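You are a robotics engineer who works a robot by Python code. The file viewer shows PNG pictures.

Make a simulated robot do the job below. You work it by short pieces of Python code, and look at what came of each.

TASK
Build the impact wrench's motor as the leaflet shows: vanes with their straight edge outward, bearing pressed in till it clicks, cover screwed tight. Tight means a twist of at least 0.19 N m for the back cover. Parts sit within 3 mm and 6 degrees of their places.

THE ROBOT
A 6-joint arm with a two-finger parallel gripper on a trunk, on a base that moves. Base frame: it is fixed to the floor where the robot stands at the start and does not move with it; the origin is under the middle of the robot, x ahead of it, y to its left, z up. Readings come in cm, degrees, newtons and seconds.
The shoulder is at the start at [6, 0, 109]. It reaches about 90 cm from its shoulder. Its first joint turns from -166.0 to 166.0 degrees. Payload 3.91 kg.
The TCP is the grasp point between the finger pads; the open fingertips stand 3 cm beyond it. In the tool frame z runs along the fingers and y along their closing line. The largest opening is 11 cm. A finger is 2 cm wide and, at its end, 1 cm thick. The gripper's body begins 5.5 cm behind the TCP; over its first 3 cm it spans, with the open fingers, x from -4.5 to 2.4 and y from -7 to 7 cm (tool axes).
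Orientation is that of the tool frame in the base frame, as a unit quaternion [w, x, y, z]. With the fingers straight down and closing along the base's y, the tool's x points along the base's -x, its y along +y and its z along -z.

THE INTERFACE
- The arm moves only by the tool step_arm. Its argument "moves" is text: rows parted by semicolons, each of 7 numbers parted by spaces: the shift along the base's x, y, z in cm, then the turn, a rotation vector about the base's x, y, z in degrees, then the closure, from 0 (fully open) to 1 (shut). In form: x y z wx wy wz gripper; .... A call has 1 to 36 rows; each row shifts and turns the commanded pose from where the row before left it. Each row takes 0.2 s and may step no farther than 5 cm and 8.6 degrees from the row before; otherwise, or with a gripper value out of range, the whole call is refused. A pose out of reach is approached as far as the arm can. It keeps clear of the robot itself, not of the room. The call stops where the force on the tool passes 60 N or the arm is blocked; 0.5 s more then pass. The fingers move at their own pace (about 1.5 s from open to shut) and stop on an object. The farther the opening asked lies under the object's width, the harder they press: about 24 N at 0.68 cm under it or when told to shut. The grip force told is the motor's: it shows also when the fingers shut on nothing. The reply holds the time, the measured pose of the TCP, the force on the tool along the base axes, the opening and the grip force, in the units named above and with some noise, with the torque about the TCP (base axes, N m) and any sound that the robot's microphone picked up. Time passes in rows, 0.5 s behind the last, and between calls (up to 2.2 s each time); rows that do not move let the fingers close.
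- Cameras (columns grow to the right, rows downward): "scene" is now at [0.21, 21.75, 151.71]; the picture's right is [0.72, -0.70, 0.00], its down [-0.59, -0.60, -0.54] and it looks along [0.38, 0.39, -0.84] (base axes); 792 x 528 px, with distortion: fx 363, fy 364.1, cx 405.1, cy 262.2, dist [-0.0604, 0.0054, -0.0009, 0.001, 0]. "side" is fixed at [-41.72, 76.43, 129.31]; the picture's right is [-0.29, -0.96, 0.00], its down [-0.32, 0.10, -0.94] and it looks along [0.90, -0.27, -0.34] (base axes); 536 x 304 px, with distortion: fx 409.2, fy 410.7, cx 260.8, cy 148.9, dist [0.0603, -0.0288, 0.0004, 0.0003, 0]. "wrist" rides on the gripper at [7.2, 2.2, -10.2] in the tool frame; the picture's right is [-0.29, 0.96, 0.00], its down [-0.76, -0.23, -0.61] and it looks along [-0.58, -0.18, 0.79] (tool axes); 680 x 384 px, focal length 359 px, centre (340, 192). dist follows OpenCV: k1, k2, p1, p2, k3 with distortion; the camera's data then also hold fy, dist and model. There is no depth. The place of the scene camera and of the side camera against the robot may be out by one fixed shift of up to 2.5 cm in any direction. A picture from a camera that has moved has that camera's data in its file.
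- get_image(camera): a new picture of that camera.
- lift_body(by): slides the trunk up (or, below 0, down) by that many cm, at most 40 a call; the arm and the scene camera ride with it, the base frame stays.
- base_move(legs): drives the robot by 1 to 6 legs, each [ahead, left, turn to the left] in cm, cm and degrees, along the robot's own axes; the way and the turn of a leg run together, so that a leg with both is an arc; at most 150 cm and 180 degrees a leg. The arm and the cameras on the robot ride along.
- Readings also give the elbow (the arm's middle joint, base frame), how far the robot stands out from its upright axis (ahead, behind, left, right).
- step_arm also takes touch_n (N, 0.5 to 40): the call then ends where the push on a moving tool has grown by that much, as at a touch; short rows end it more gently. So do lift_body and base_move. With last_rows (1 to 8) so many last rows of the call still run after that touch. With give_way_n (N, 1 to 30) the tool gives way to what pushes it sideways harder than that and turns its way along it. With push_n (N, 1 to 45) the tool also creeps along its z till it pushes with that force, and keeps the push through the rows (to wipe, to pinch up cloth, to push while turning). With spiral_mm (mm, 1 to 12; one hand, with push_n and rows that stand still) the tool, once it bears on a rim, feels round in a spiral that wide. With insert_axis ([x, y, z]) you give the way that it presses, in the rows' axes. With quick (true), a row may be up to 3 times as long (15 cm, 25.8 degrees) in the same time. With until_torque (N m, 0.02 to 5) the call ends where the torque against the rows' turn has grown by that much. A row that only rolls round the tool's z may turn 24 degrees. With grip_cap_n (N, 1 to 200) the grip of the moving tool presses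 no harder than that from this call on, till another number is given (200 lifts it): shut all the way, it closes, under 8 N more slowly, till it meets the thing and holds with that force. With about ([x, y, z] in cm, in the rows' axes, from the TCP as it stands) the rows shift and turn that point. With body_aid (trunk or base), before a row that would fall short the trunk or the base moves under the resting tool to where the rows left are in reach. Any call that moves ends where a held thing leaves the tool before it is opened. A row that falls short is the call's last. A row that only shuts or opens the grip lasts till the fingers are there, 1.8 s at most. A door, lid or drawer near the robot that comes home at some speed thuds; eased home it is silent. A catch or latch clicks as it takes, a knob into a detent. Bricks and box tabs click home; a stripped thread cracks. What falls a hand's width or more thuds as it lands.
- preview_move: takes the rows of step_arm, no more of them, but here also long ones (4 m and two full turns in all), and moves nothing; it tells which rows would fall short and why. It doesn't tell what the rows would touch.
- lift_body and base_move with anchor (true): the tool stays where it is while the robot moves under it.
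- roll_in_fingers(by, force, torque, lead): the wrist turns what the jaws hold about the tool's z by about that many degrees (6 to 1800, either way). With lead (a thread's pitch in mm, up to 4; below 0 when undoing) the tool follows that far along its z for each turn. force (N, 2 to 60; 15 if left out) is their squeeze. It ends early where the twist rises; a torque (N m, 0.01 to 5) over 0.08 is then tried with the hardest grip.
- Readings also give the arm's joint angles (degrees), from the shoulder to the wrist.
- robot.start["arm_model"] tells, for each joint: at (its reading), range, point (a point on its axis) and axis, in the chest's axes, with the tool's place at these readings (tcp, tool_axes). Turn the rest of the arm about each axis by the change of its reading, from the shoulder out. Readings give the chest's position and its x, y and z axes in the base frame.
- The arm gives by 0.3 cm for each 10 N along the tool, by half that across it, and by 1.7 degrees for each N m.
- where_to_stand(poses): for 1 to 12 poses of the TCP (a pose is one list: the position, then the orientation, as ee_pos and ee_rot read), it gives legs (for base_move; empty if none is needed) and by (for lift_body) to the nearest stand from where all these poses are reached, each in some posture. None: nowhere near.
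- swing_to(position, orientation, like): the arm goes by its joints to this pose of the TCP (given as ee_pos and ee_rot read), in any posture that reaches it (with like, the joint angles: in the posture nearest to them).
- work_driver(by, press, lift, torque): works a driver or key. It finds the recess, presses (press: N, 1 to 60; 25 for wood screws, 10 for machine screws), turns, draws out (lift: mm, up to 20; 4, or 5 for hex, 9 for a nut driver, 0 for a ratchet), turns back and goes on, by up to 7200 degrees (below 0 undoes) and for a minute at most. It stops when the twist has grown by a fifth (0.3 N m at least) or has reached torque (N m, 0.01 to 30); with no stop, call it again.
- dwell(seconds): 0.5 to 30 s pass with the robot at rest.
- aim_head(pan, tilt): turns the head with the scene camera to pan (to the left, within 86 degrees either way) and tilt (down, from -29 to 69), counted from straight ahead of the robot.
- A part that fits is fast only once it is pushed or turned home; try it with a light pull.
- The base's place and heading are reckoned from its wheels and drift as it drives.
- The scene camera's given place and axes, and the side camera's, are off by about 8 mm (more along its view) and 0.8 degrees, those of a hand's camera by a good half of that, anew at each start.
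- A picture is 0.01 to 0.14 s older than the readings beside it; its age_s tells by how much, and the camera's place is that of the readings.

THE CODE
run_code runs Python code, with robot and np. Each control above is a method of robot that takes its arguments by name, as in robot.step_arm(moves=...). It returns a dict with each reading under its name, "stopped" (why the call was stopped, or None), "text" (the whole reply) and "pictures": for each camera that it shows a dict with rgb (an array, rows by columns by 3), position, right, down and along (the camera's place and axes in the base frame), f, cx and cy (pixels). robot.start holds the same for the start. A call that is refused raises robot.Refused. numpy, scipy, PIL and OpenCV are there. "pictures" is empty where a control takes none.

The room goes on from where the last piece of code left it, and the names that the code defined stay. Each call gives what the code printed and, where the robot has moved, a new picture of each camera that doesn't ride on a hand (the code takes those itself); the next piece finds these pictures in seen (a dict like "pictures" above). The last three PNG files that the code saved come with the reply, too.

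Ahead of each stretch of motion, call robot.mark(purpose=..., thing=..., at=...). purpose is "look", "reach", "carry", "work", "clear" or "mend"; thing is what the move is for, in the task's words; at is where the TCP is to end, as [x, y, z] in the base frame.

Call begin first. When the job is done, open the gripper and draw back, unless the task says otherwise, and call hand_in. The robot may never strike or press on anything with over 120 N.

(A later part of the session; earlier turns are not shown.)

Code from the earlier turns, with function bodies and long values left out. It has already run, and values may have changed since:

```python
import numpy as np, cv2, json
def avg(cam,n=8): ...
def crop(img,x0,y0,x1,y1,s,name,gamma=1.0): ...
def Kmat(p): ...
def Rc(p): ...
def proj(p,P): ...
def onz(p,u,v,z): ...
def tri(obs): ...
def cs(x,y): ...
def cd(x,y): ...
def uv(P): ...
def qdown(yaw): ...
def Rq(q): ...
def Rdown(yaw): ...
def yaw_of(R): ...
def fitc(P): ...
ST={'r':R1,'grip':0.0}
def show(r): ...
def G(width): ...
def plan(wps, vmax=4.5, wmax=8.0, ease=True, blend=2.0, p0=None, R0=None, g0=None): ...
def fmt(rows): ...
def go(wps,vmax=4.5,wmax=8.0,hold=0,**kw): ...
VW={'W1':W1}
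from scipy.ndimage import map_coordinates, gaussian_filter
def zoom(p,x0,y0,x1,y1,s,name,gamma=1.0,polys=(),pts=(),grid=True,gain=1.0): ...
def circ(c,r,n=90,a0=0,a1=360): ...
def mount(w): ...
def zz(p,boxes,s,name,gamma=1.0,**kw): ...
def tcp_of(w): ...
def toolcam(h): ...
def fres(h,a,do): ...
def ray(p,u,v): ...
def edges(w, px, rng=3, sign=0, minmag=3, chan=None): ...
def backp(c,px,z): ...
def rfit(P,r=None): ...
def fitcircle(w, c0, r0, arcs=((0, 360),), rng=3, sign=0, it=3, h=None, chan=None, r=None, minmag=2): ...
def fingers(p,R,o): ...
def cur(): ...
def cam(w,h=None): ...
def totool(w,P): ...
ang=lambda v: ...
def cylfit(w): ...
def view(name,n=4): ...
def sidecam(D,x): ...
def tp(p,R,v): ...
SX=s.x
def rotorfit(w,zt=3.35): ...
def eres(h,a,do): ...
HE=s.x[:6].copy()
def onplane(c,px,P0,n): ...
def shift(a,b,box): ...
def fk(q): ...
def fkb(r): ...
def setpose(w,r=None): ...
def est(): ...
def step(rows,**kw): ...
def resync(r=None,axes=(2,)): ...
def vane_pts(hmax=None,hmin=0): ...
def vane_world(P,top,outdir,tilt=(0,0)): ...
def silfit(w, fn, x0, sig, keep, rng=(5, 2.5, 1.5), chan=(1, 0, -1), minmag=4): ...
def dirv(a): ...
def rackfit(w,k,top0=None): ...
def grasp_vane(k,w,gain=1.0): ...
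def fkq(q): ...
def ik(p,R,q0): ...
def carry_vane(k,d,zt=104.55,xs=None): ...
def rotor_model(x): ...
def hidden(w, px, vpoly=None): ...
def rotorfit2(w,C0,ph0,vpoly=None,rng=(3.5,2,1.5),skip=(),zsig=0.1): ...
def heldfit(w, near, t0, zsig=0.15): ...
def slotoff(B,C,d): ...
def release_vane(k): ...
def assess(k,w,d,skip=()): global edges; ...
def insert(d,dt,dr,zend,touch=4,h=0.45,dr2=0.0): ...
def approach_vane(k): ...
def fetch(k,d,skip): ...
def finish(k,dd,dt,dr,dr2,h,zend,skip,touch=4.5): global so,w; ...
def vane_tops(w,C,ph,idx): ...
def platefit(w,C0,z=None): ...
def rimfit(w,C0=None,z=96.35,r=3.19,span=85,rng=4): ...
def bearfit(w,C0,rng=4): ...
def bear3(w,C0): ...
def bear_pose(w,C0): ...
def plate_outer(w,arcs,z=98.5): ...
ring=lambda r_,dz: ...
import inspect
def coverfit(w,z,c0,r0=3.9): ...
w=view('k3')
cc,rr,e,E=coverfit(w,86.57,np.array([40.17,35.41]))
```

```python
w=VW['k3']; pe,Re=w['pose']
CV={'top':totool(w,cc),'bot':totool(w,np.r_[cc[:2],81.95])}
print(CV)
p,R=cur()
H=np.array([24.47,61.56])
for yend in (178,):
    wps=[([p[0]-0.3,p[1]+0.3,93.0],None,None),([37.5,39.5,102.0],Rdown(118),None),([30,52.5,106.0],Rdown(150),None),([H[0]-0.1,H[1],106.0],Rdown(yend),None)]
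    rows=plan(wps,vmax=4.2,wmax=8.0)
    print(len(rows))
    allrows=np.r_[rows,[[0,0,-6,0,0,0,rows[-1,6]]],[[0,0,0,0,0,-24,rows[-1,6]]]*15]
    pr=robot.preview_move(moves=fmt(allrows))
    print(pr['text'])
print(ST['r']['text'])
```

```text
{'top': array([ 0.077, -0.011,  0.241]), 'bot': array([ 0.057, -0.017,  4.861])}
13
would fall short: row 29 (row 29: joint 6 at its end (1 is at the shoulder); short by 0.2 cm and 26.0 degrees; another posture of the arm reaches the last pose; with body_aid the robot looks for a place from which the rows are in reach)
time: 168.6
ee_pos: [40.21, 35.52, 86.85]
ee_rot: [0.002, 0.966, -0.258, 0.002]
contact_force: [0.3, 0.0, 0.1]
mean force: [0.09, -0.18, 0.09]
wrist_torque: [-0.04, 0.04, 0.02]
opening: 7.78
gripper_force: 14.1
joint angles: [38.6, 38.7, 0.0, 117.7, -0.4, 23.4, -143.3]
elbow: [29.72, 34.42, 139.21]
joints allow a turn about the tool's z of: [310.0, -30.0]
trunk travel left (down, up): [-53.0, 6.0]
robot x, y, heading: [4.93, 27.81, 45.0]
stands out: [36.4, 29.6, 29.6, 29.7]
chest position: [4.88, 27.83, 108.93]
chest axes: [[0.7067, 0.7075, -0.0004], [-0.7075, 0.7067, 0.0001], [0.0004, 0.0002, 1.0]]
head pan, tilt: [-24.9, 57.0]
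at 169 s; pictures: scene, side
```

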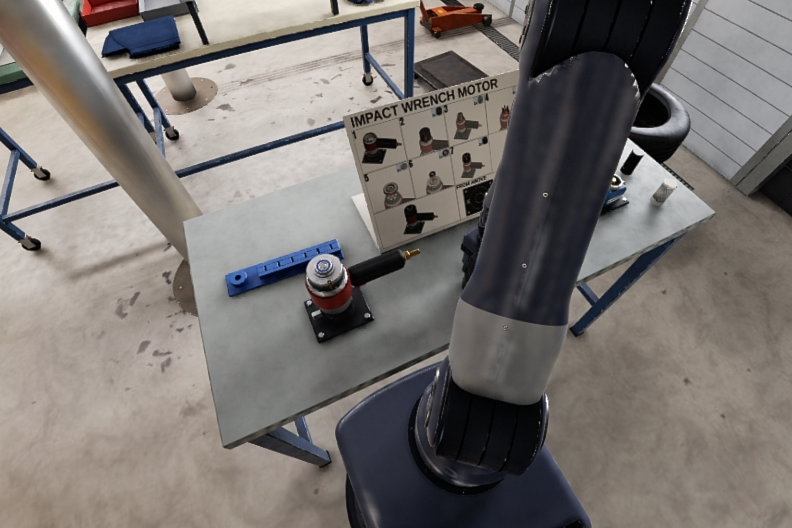

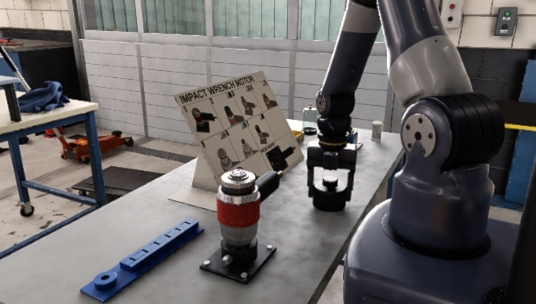

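```python
robot.mark(purpose='carry',thing='cover',at=[24.47,61.56,100.9])
p,R=cur()
wps=[([p[0]-0.1,p[1]+0.1,92.0],None,None),([38.6,38.0,99.5],Rdown(115),None),([35.0,44.0,104.0],Rdown(133),None),([29.5,53.0,106.0],Rdown(156),None),([H[0]-0.1,H[1],105.8],Rdown(178),None)]
r=go(wps,vmax=4.0,wmax=8.0,hold=2)
w=view('k4'); VW['k4']=w
zoom(w,0,0,680,384,2,'k4a.png',0.7)
print(r['text'])
```

```text
t 172.5 pos [ 24.66  61.7  105.79] yaw 178.1 dev [ 0.29  0.14 -0.01] [-0.   -0.07  0.11] F [-1.1, 0.2, 0.1] T [0.03, -0.02, 0.03] open 7.78 gf 14.4
   > mean force: [-0.2, 0.09, -0.79]
time: 172.5
ee_pos: [24.67, 61.74, 105.77]
ee_rot: [0.001, 0.93, 0.367, 0.0]
contact_force: [-1.1, 0.2, 0.1]
mean force: [-0.2, 0.09, -0.79]
wrist_torque: [0.03, -0.02, 0.03]
opening: 7.78
gripper_force: 14.4
joint angles: [-17.2, 13.2, 0.0, 105.6, -0.1, 61.1, -160.8]
elbow: [11.47, 37.01, 145.21]
joints allow a turn about the tool's z of: [330.0, -10.0]
trunk travel left (down, up): [-53.0, 6.0]
robot x, y, heading: [4.93, 27.81, 45.0]
stands out: [47.8, 29.6, 29.6, 29.6]
chest position: [4.9, 27.9, 109.0]
chest axes: [[0.7067, 0.7075, -0.0004], [-0.7075, 0.7067, -0.0006], [-0.0002, 0.0007, 1.0]]
head pan, tilt: [-24.9, 57.0]
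at 172 s; pictures: scene, side, k4a.png
```

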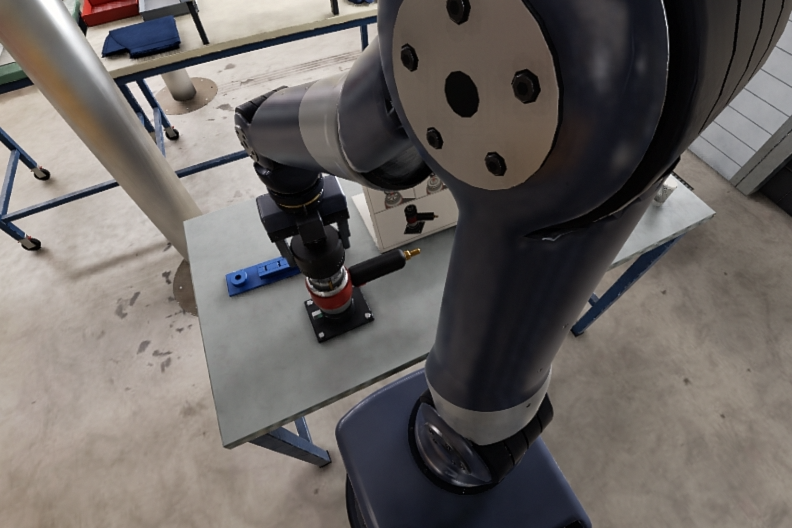

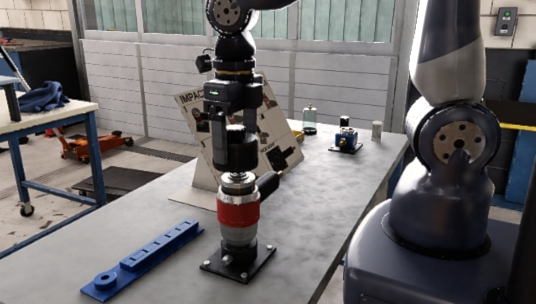

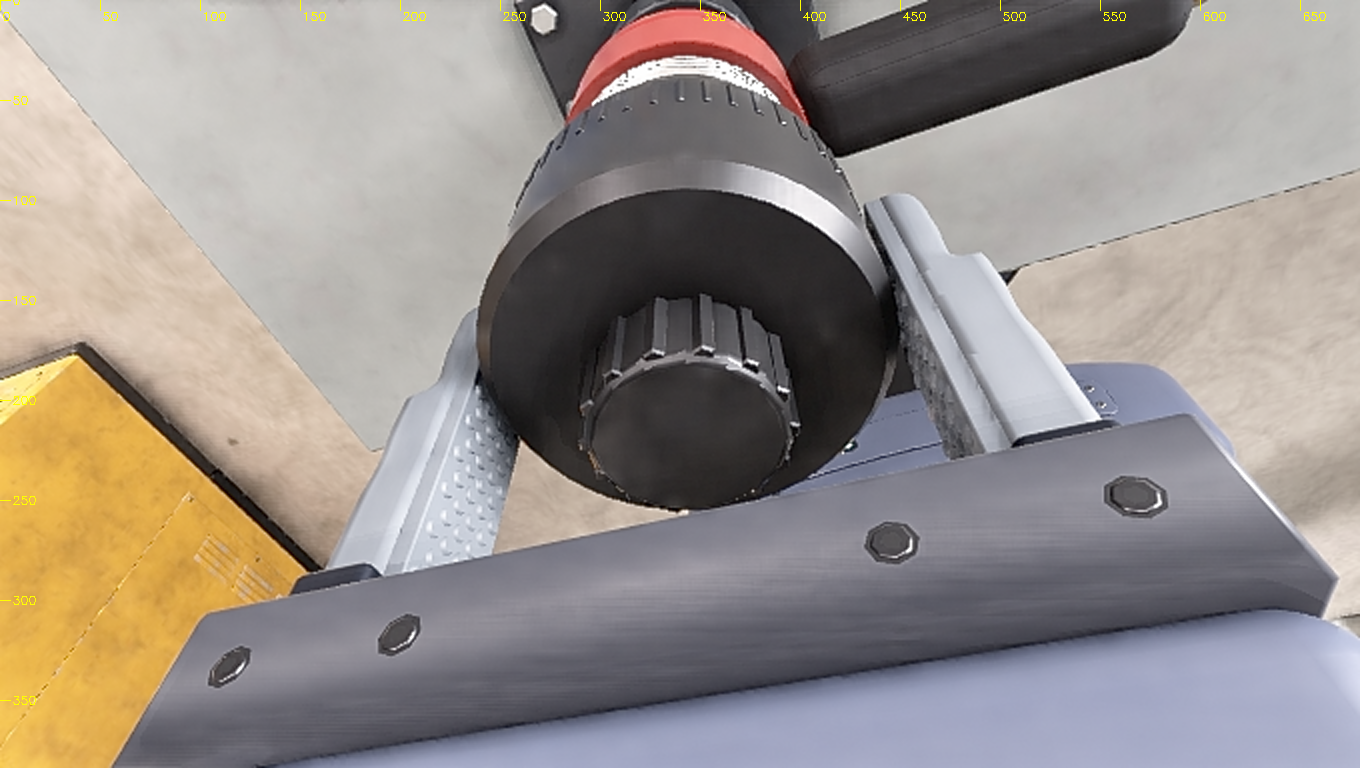

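```python
w=VW['k4']; c=cam(w); pe,Re=w['pose']
top=tp(pe,Re,CV['top']); 
cc,rr,e,E=coverfit(w,top[2],top)
print(cc.round(3),rr.round(3),round(e,4),len(E),'tool',totool(w,cc).round(3))
Hc=np.array([24.47,61.56])
polys=[proj(c,circ(np.r_[Hc,94.95],3.5)),proj(c,circ(np.r_[Hc,96.35],3.5)),proj(c,circ(np.r_[Hc,94.95],3.8)),proj(c,circ(tp(pe,Re,CV['bot']),3.9))]
zoom(w,270,0,420,90,8,'k4z.png',0.9,polys=polys)
zoom(w,270,0,420,90,8,'k4y.png',0.9)
s=avg('side',8); VW['s_k4']=s
zoom(s,200,120,280,230,9,'s4.png',0.7)
print(list(VW.keys()))
```

```text
[ 24.71   61.756 105.55 ] 3.903 0.0038 33 tool [ 0.077 -0.009  0.241]
['W1', 'c1', 'c2', 'c2b', 'c3', 'h1', 'h2', 'h3', 'h4', 'h5', 'h6', 'r1', 'r2', 'r3', 'r4', 'r5', 'r6', 'd0', 'd1', 'd2', 'v1_a', 'v1_g', 'v1_s0', 'v1_s1', 'v1_r', 'v2_a', 'v2_g', 'v2_s0', 'v2_s1', 'v2_s2', 'v2_r', 'v3_a', 'v3_g', 'v3_s0', 'v3_r', 'v4_a', 'v4_g', 'v4_s0', 'v4_r', 'v5_a', 'v5_g', 'v5_s0', 'v5_r', 'v6_a', 'v6_g', 'v6_s0', 'v6_s1', 'v6_r', 'rt0', 'rt1', 'rt2', 'rt3', 'p1', 'p2', 'p3', 'p4', 'p5', 'p6', 'b1', 'b2', 'b3', 'b4', 'b5', 'b6', 'b7', 'b8', 'b9', 'b10', 'b11', 'k1', 'k2', 'k3', 'k4', 's_k4']
at 172 s; pictures: k4z.png, k4y.png, s4.png
```

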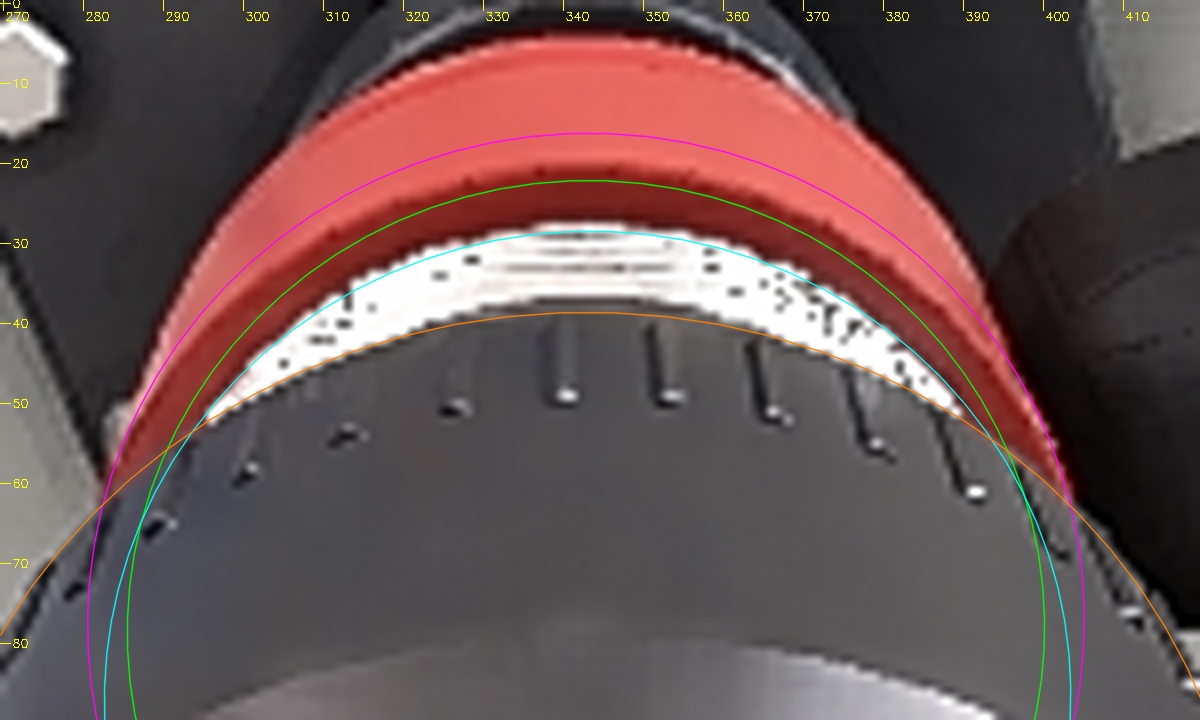

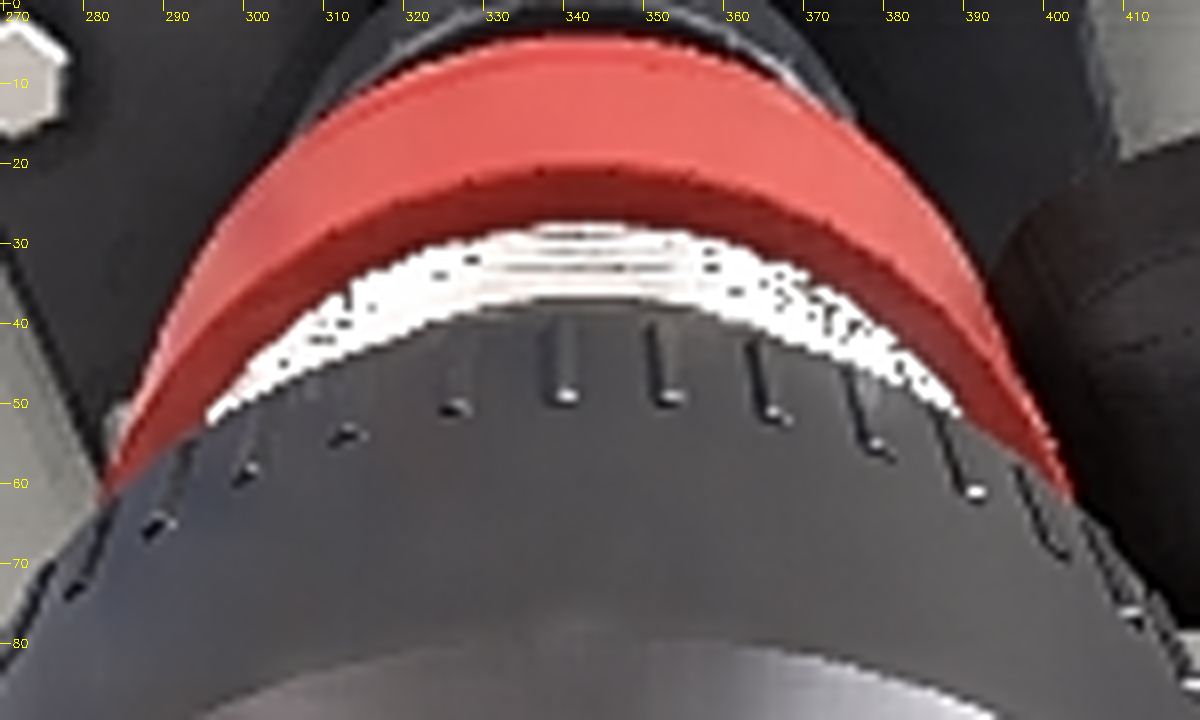

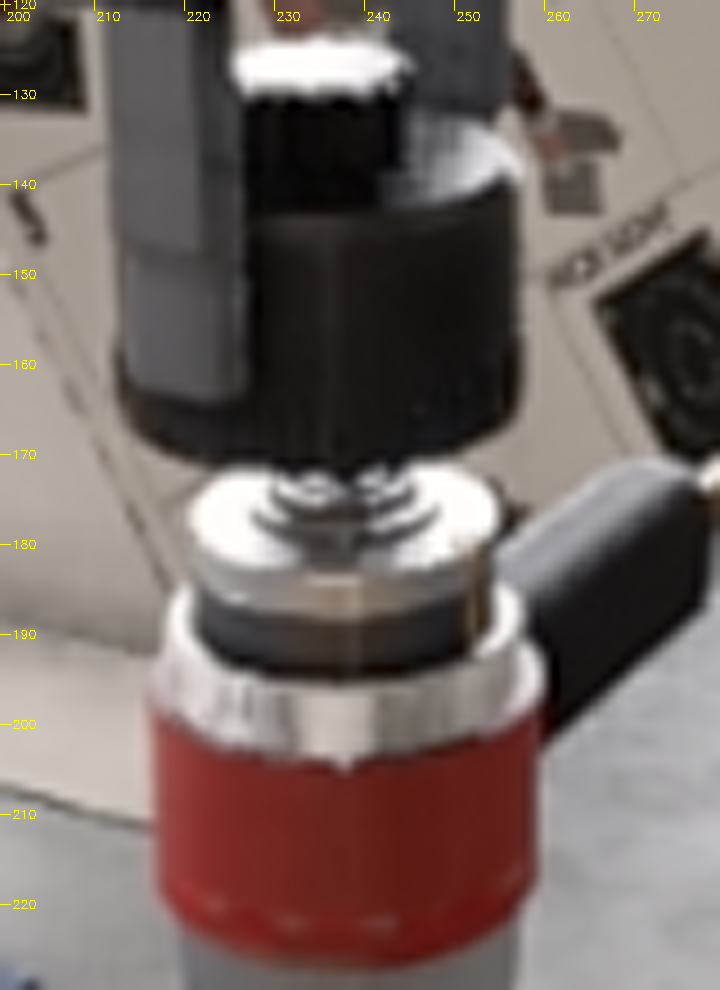

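```python
def shoulder(w,C,z=94.95,span=50):
    c=cam(w); a=ang(np.array(c['position'])-np.r_[C[:2],z]); out={}
    th=np.radians(np.arange(a-span,a+span+1,2.5))
    rs=np.arange(3.0,4.3,0.01)
    prof=[]
    for t in th:
        P=np.c_[C[0]+rs*np.cos(t),C[1]+rs*np.sin(t),np.full(len(rs),z)]
        px=proj(c,P)
        prof.append([map_coordinates(w['f32'][:,:,k],[px[:,1],px[:,0]],order=1,mode='nearest') for k in range(3)])
    return rs,np.array(prof),a
import matplotlib
```

```text
Traceback (most recent call last):
  File "code106", line 11, in <module>
    import matplotlib
ModuleNotFoundError: No module named 'matplotlib'
at 172 s; pictures: none, as the robot has not moved
```

```python
for k,w in VW.items():
    if 'pose' not in w: continue
    p,R=w['pose']
    if np.linalg.norm(p[:2]-Hc)>5: continue
    try:
        cc,rr,e,E=rimfit(w)
        print(k,p.round(2),'yaw %.0f'%yaw_of(R),'rim',cc.round(3),round(rr,3),round(e,4),len(E))
    except Exception as ex: print(k,p.round(2),'yaw %.0f'%yaw_of(R),'fail')
```

```text
h3 [ 24.5   61.42 103.02] yaw -5 rim [24.412 61.526 96.35 ] 3.208 0.0041 41
h4 [ 24.48  61.46 102.83] yaw -5 rim [24.498 61.591 96.35 ] 3.199 0.0044 43
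h6 [ 24.27  61.68 104.71] yaw -4 rim [24.493 61.614 96.35 ] 3.192 0.0026 48
r3 [ 24.49  61.31 108.5 ] yaw -14 rim [24.45  61.586 96.35 ] 3.178 0.004 48
r4 [ 24.66  61.79 105.54] yaw -14 rim [24.593 61.534 96.35 ] 3.187 0.005 48
r5 [ 24.44  61.61 101.02] yaw -14 rim [24.495 61.64  96.35 ] 3.201 0.0034 46
r6 [ 24.64  61.57 106.09] yaw -8 rim [24.522 61.502 96.35 ] 3.17 0.007 47
d0 [ 24.66  61.59 106.07] yaw -8 rim [24.514 61.509 96.35 ] 3.171 0.0054 50
d1 [ 24.66  61.59 106.07] yaw -8 rim [24.513 61.512 96.35 ] 3.17 0.0054 50
d2 [ 24.66  61.59 106.07] yaw -8 rim [24.514 61.511 96.35 ] 3.171 0.0054 50
v1_s0 [ 24.93  63.47 104.52] yaw 30 rim [24.457 61.381 96.35 ] 3.239 0.0084 28
v1_s1 [ 24.81  63.32 101.11] yaw 30 rim [24.427 61.594 96.35 ] 3.195 0.0038 45
v1_r [ 24.69  63.31 104.11] yaw 30 rim [24.359 61.581 96.35 ] 3.185 0.0003 43
v2_s0 [ 22.39  61.04 104.66] yaw -30 rim [24.533 61.533 96.35 ] 3.185 0.0048 51
v2_s1 [ 22.86  61.01 104.49] yaw -30 rim [24.55  61.469 96.35 ] 3.179 0.0045 50
v2_s2 [ 22.52  61.1  101.96] yaw -30 rim [24.536 61.483 96.35 ] 3.189 0.0048 50
v2_r [ 22.52  61.06 104.28] yaw -30 rim [24.537 61.507 96.35 ] 3.183 0.005 50
v3_s0 [ 26.13  62.   104.93] yaw -29 rim [24.477 61.57  96.35 ] 3.197 0.0044 39
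v3_r [ 26.43  62.18 104.42] yaw -29 rim [24.476 61.509 96.35 ] 3.199 0.0046 30
v4_s0 [ 23.15  62.94 104.65] yaw 90 rim [24.557 61.566 96.35 ] 3.237 0.013 29
v4_r [ 23.11  62.93 104.28] yaw 90 rim [24.527 61.609 96.35 ] 3.221 0.0125 30
v5_s0 [ 24.01  59.95 104.67] yaw 30 rim [24.434 61.404 96.35 ] 3.233 0.0139 43
v5_r [ 23.89  59.72 104.22] yaw 31 rim [24.461 61.44  96.35 ] 3.224 0.0135 42
v6_s0 [ 25.83  60.34 104.65] yaw -89 rim [24.537 61.6   96.35 ] 3.221 0.0127 31
v6_s1 [ 25.66  60.31 104.57] yaw -89 rim [24.468 61.673 96.35 ] 3.218 0.0133 32
v6_r [ 25.58  60.02 104.2 ] yaw -90 rim [24.411 61.377 96.35 ] 3.198 0.0038 43
rt0 [ 24.32  61.42 101.61] yaw -90 rim [24.387 61.601 96.35 ] 3.223 0.023 39
rt1 [ 24.23  61.45 101.57] yaw 91 rim [24.407 61.554 96.35 ] 3.228 0.0219 39
rt2 [ 24.33  61.53 101.54] yaw 115 rim [24.446 61.534 96.35 ] 3.247 0.0211 41
rt3 [ 24.25  61.52 105.17] yaw 92 rim [24.475 61.547 96.35 ] 3.223 0.0221 40
p4 [ 24.35  61.73 103.32] yaw -6 rim [24.441 61.589 96.35 ] 3.196 0.0033 48
p5 [ 24.57  61.5  101.04] yaw -6 rim [24.318 61.536 96.35 ] 3.23 0.0141 34
p6 [ 24.6   61.65 104.86] yaw -3 rim [24.486 61.57  96.35 ] 3.19 0.0042 47
b4 [ 24.55  61.57 103.7 ] yaw 0 rim [24.452 61.556 96.35 ] 3.188 0.005 47
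b5 [ 24.47  61.54 102.27] yaw 0 rim [24.452 61.596 96.35 ] 3.203 0.0033 49
b6 [ 24.61  61.67 102.29] yaw 0 rim [24.491 61.58  96.35 ] 3.202 0.0042 50
b7 [ 24.61  61.57 103.03] yaw 0 rim [24.543 61.579 96.35 ] 3.192 0.0024 48
b8 [ 24.59  61.66 102.67] yaw 0 rim [24.525 61.56  96.35 ] 3.2 0.0048 49
b9 [ 24.42  61.42 102.25] yaw 0 rim [24.494 61.574 96.35 ] 3.196 0.0041 48
b10 [ 24.42  61.41 102.38] yaw 0 rim [24.506 61.564 96.35 ] 3.199 0.0041 50
b11 [ 24.27  61.42 105.55] yaw 0 rim [24.494 61.553 96.35 ] 3.195 0.0049 50
k4 [ 24.66  61.7  105.79] yaw 178 rim [24.41  61.506 96.35 ] 3.296 0.0151 26
at 172 s; pictures: none, as the robot has not moved
```

```python
def redarc(w,C,z,r0,kind,span=45,rng=6,r=None):
    c=cam(w); a=ang(np.array(c['position'])-np.r_[C[:2],z])
    px=proj(c,circ(np.r_[C[:2],z],r0,int(span*2/2.5),a-span,a+span)); t=px[1]-px[0]; out=np.sign(np.array([t[1],-t[0]])@(px[0]-proj(c,np.r_[C[:2],z])[0]))
    if kind=='collar': E=edges(w,px,rng,out,minmag=6,chan=[1,-0.5,-0.5])   # redder outside
    else: E=edges(w,px,rng,out,minmag=3,chan=[1,0,0])
    return backp(c,E,z),E
for k in ['h6','r3','r6','p4','p6','b4','b7','b11','v4_r','v6_r','rt3']:
    w=VW[k]; C=rimfit(w)[0]
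    P,E=redarc(w,C,94.95,3.4,'collar')
    d=np.linalg.norm(P[:,:2]-C[:2],axis=1)
    print(k,'z %.1f'%w['pose'][0][2],'collar base r',np.median(d).round(3),np.percentile(d,[20,80]).round(3),len(d))
w=VW['b11']; c=cam(w); C=rimfit(w)[0]
polys=[proj(c,circ(np.r_[C[:2],94.95],3.5)),proj(c,circ(np.r_[C[:2],96.35],3.5)),proj(c,circ(np.r_[C[:2],94.95],3.8))]
zoom(w,270,0,420,110,8,'b11z.png',0.9,polys=polys)
zoom(w,270,0,420,110,8,'b11y.png',0.9)
w=VW['rt3']; c=cam(w); C=rimfit(w)[0]
polys=[proj(c,circ(np.r_[C[:2],94.95],3.5)),proj(c,circ(np.r_[C[:2],96.35],3.5)),proj(c,circ(np.r_[C[:2],94.95],3.8))]
zoom(w,270,0,420,110,8,'rt3z.png',0.9,polys=polys)
```

```text
h6 z 104.7 collar base r 3.551 [3.537 3.564] 27
r3 z 108.5 collar base r 3.576 [3.551 3.594] 35
r6 z 106.1 collar base r 3.549 [3.544 3.575] 35
p4 z 103.3 collar base r 3.557 [3.542 3.589] 28
p6 z 104.9 collar base r 3.556 [3.54  3.566] 36
b4 z 103.7 collar base r 3.552 [3.544 3.583] 26
b7 z 103.0 collar base r 3.549 [3.529 3.569] 29
b11 z 105.5 collar base r 3.552 [3.474 3.585] 29
v4_r z 104.3 collar base r 3.57 [3.383 3.577] 7
v6_r z 104.2 collar base r 3.575 [3.555 3.577] 8
rt3 z 105.2 collar base r 3.368 [3.324 3.46 ] 36
at 172 s; pictures: b11z.png, b11y.png, rt3z.png
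```

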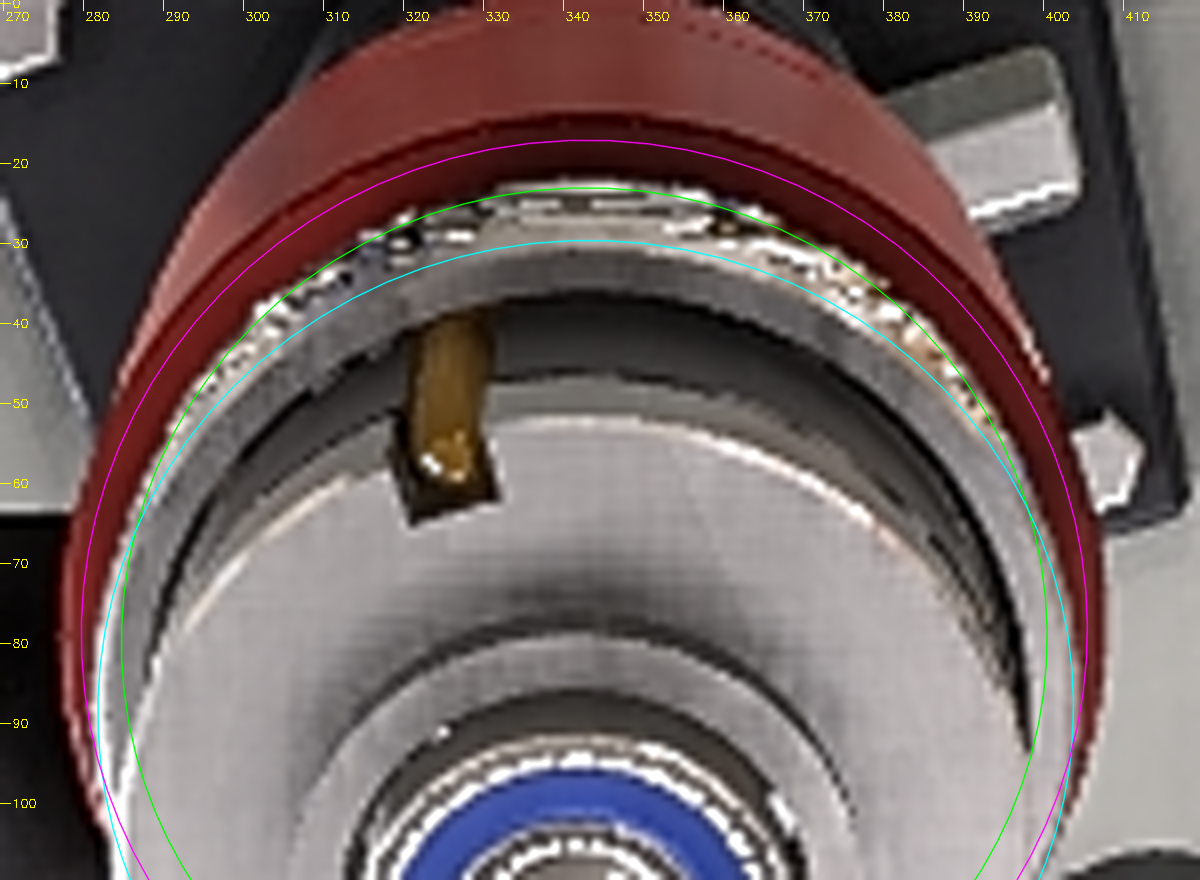

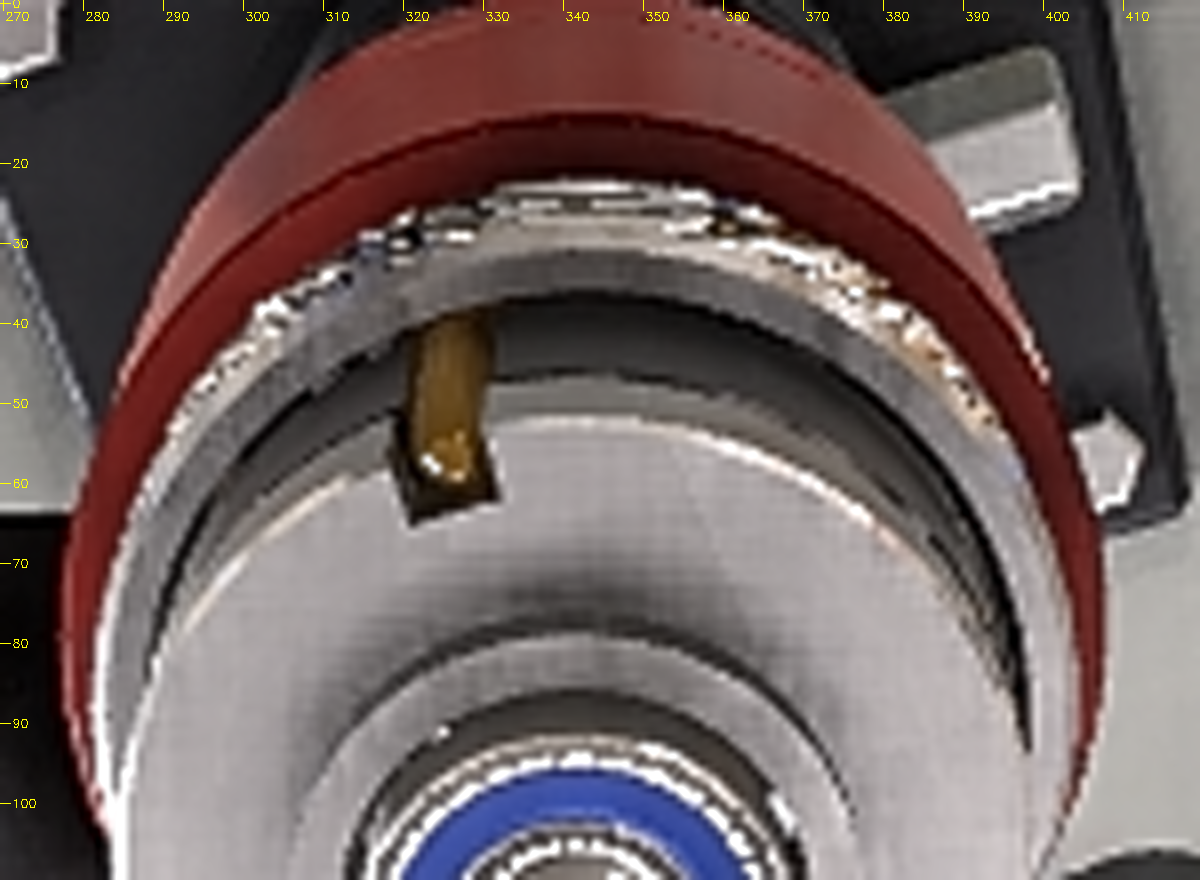

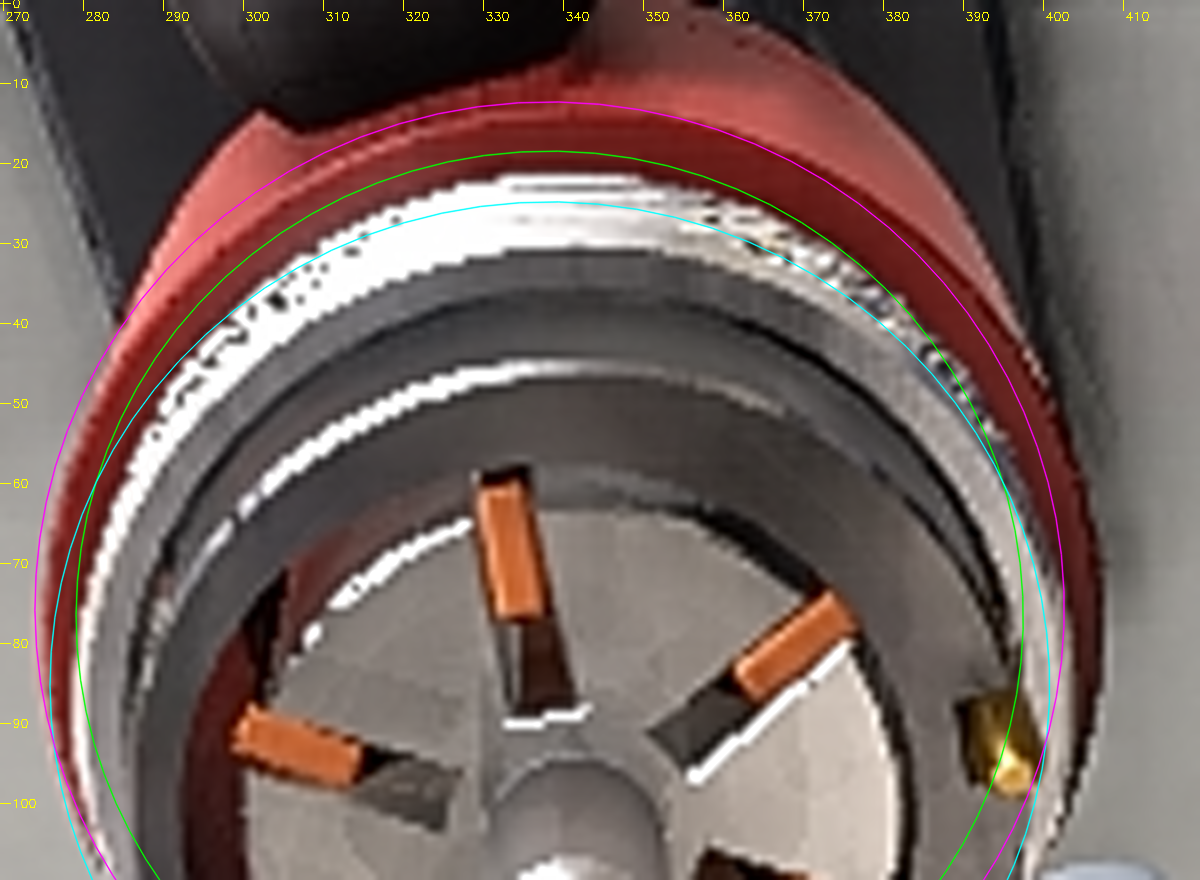

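```python
def redness(w):
    a=w['f32']; x=(a[:,:,0]-0.5*(a[:,:,1]+a[:,:,2]))/(a.sum(2)/3+25)
    return gaussian_filter(np.clip(x,0,0.8),0.6)
def collarfit(w,r=3.555,z=94.95,span=80,h=None,mask=None,C0=(24.4,61.55),rng=0.6):
    c=cam(w,h); X=redness(w); C0=np.array(C0,float); a=ang(np.array(c['position'])-np.r_[C0,z])
    th=np.radians(np.arange(a-span,a+span+1,2.0)); D=np.c_[np.cos(th),np.sin(th)]
    def sc(C):
        v=[]
        for rr in (r+0.06,r-0.06):
            px=proj(c,np.c_[C+rr*D,np.full(len(th),z)]); v.append(map_coordinates(X,[px[:,1],px[:,0]],order=1,mode='nearest'))
        return np.mean(v[0]-v[1])
    best=C0
    for st,n in ((0.05,int(rng/0.05)),(0.01,5)):
        g=[best+np.array([i,j])*st for i in range(-n,n+1) for j in range(-n,n+1)]
        s=[sc(q) for q in g]; best=g[int(np.argmax(s))]
    return best,max(s)
rowsC=[]
for k,w in VW.items():
    if 'pose' not in w: continue
    p,R=w['pose']
    if np.linalg.norm(p[:2]-Hc)>5 or k in('d1','d2'): continue
    C,s=collarfit(w,span=50 if k=='k4' else 80)
    print(k,p.round(2),'yaw %.0f'%yaw_of(R),C.round(2),round(s,2))
    rowsC.append((k,C,s,R,p))
```

```text
h3 [ 24.5   61.42 103.02] yaw -5 [24.4  61.54] 0.52
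h4 [ 24.48  61.46 102.83] yaw -5 [24.48 61.6 ] 0.51
h6 [ 24.27  61.68 104.71] yaw -4 [24.49 61.62] 0.5
r3 [ 24.49  61.31 108.5 ] yaw -14 [24.44 61.59] 0.51
r4 [ 24.66  61.79 105.54] yaw -14 [24.59 61.55] 0.5
r5 [ 24.44  61.61 101.02] yaw -14 [24.49 61.65] 0.53
r6 [ 24.64  61.57 106.09] yaw -8 [24.52 61.51] 0.52
d0 [ 24.66  61.59 106.07] yaw -8 [24.5  61.52] 0.51
v1_s0 [ 24.93  63.47 104.52] yaw 30 [24.38 61.58] 0.21
v1_s1 [ 24.81  63.32 101.11] yaw 30 [24.42 61.58] 0.38
v1_r [ 24.69  63.31 104.11] yaw 30 [24.34 61.55] 0.27
v2_s0 [ 22.39  61.04 104.66] yaw -30 [24.53 61.55] 0.52
v2_s1 [ 22.86  61.01 104.49] yaw -30 [24.55 61.48] 0.52
v2_s2 [ 22.52  61.1  101.96] yaw -30 [24.53 61.49] 0.53
v2_r [ 22.52  61.06 104.28] yaw -30 [24.53 61.52] 0.54
v3_s0 [ 26.13  62.   104.93] yaw -29 [24.44 61.58] 0.26
v3_r [ 26.43  62.18 104.42] yaw -29 [24.42 61.52] 0.21
v4_s0 [ 23.15  62.94 104.65] yaw 90 [24.34 61.59] 0.26
v4_r [ 23.11  62.93 104.28] yaw 90 [24.31 61.63] 0.29
v5_s0 [ 24.01  59.95 104.67] yaw 30 [24.42 61.66] 0.5
v5_r [ 23.89  59.72 104.22] yaw 31 [24.44 61.69] 0.5
v6_s0 [ 25.83  60.34 104.65] yaw -89 [24.4 61.4] 0.28
v6_s1 [ 25.66  60.31 104.57] yaw -89 [24.34 61.48] 0.27
v6_r [ 25.58  60.02 104.2 ] yaw -90 [24.4  61.42] 0.26
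rt0 [ 24.32  61.42 101.61] yaw -90 [24.42 61.34] 0.58
rt1 [ 24.23  61.45 101.57] yaw 91 [24.18 61.64] 0.55
rt2 [ 24.33  61.53 101.54] yaw 115 [24.21 61.59] 0.59
rt3 [ 24.25  61.52 105.17] yaw 92 [24.26 61.63] 0.56
p4 [ 24.35  61.73 103.32] yaw -6 [24.43 61.6 ] 0.5
p5 [ 24.57  61.5  101.04] yaw -6 [24.58 61.55] 0.54
p6 [ 24.6   61.65 104.86] yaw -3 [24.48 61.58] 0.53
b4 [ 24.55  61.57 103.7 ] yaw 0 [24.45 61.56] 0.5
b5 [ 24.47  61.54 102.27] yaw 0 [24.45 61.6 ] 0.52
b6 [ 24.61  61.67 102.29] yaw 0 [24.48 61.58] 0.5
b7 [ 24.61  61.57 103.03] yaw 0 [24.53 61.58] 0.51
b8 [ 24.59  61.66 102.67] yaw 0 [24.52 61.56] 0.51
b9 [ 24.42  61.42 102.25] yaw 0 [24.48 61.58] 0.51
b10 [ 24.42  61.41 102.38] yaw 0 [24.5  61.57] 0.53
b11 [ 24.27  61.42 105.55] yaw 0 [24.48 61.56] 0.49
k4 [ 24.66  61.7  105.79] yaw 178 [24.19 61.42] 0.61
at 172 s; pictures: none, as the robot has not moved
```

```python
A=[];B=[]
for k,C,s,R,p in rowsC:
    M=R.as_matrix()[:2,:2]
    wt=1.0 if s>0.35 else 0.5
    if abs(yaw_of(R))<20: wt*=0.4
    A.append(wt*np.c_[np.eye(2),M]); B.append(wt*C)
x=np.linalg.lstsq(np.vstack(A),np.concatenate(B),rcond=None)[0]; print('true C',x[:2].round(3),'bias tool',x[2:].round(3))
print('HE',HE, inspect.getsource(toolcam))
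w=VW['k1']
zoom(w,170,140,270,290,7,'fl.png',0.8)
zoom(w,440,80,560,230,7,'fr.png',1.3)
s=VW['s_k4']
zoom(s,190,20,280,175,7,'s4b.png',0.55)
```

```text
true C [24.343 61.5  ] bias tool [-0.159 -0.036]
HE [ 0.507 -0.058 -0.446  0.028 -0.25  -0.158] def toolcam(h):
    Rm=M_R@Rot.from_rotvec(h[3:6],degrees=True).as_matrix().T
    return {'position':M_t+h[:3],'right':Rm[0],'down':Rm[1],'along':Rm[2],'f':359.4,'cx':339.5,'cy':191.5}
at 172 s; pictures: fl.png, fr.png, s4b.png
```

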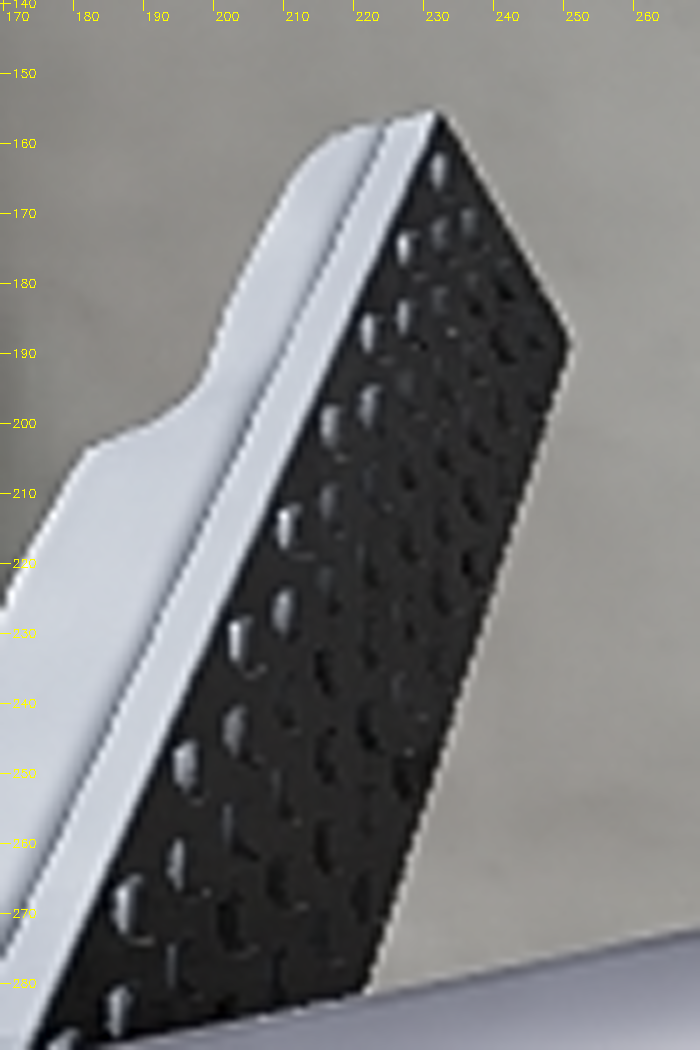

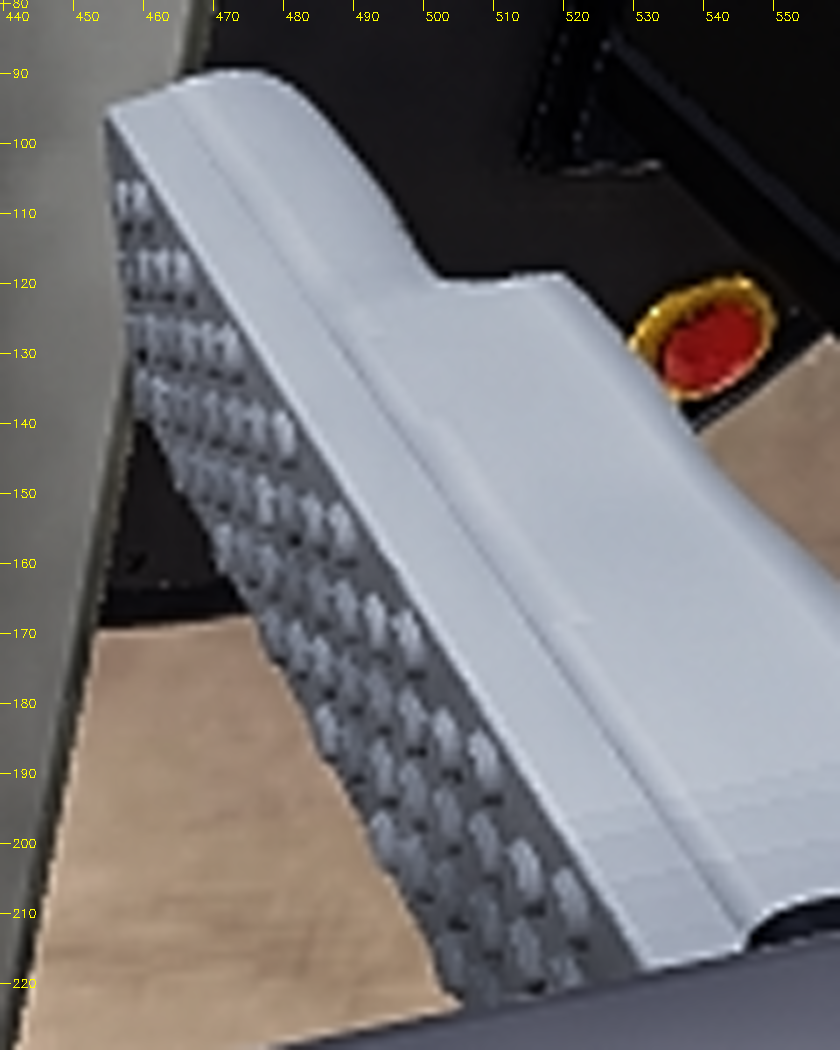

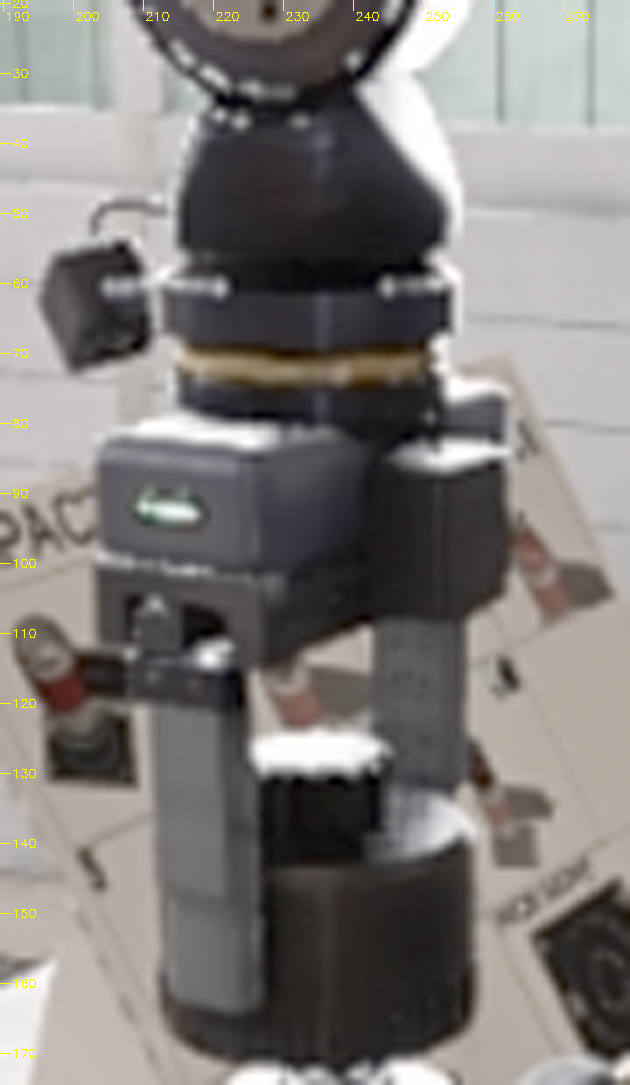

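```python
tc=toolcam(HE)
pxs=np.array([[232,155.5],[251,188.7],[454.6,95.7],[458.6,136]])
for z in (2.8,3.0,3.2):
    print(z,backp(tc,pxs,z).round(3).tolist())
# pad long edges -> x at given y plane
def ray(px): 
    d=np.r_[(px[0]-tc['cx'])/tc['f'],(px[1]-tc['cy'])/tc['f'],1]@Rc(tc); return d
o=tc['position']
op=VW['k1']['opening']; print(op)
for px,y in (([232,155.5],-op/2),([174,288.5],-op/2),([251,188.7],-op/2),([222,281],-op/2),([454.6,95.7],op/2),([531.5,218],op/2),([458.6,136],op/2),([505,222.5],op/2)):
    d=ray(px); print(px,(o+d*(y-o[1])/d[1]).round(3))
D=sidecam(VW['s_k4'],SX)
pe,Re=VW['k4']['pose']
for v in ([0,0,4.86],[0,0,0],[0,0,-1.9],[0,0,-12],[0,0,-14]):
    print(v,proj(D,tp(pe,Re,v)).round(2))
print('housing',proj(D,[[24.343,61.5,94.95],[24.47,61.56,94.95]]).round(2))
```

```text
2.8 [[1.044, -4.791, 2.8], [-0.869, -4.787, 2.8], [0.997, 4.838, 2.8], [-0.86, 4.817, 2.8]]
3.0 [[0.945, -4.894, 3.0], [-0.996, -4.89, 3.0], [0.898, 4.878, 3.0], [-0.988, 4.857, 3.0]]
3.2 [[0.846, -4.997, 3.2], [-1.124, -4.993, 3.2], [0.798, 4.918, 3.2], [-1.115, 4.897, 3.2]]
9.62
[232, 155.5] [ 1.025 -4.81   2.838]
[174, 288.5] [ 0.991 -4.81  -4.23 ]
[251, 188.7] [-0.898 -4.81   2.845]
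[222, 281] [-0.929 -4.81  -2.513]
[454.6, 95.7] [1.067 4.81  2.661]
[531.5, 218] [ 1.028  4.81  -4.385]
[458.6, 136] [-0.838  4.81   2.765]
[505, 222.5] [-0.85   4.81  -2.587]
[0, 0, 4.86] [[235.59 164.27]]
[0, 0, 0] [[234.92 137.78]]
[0, 0, -1.9] [[234.65 127.09]]
[0, 0, -12] [[233.08  66.62]]
[0, 0, -14] [[232.74  53.84]]
housing [[237.84 195.93]
 [237.35 195.68]]
at 172 s; pictures: none, as the robot has not moved
```

```python
HC2=np.array([24.343,61.50]); BIAS=x[2:].copy()
p,R=cur(); g=ST['grip']
rows=[[-0.3,-0.2,-0.5,0,0,0,g],[-0.09,-0.05,-0.5,0,0,0,g]]+[[0,0,-0.5,0,0,0,g]]*5+[[0,0,-0.3,0,0,0,g]]+[[0,0,0,0,0,0,g]]*2
r=step(rows,touch_n=4)
w=view('k5'); VW['k5']=w
s=avg('side',8); VW['s_k5']=s
zoom(w,260,0,430,100,7,'k5y.png',0.9)
zoom(s,200,140,280,235,9,'s5.png',0.7)
```

```text
t 174.7 pos [ 24.07  61.34 102.08] yaw 178.1 dev [0.09 0.03 0.08] [-0.   -0.13  0.05] F [0.2, 0.3, -0.1] T [0.01, -0.03, 0.03] open 7.78 gf 14.3
   > mean force: [0.11, 0.35, -0.92]
at 175 s; pictures: scene, side, k5y.png, s5.png
```

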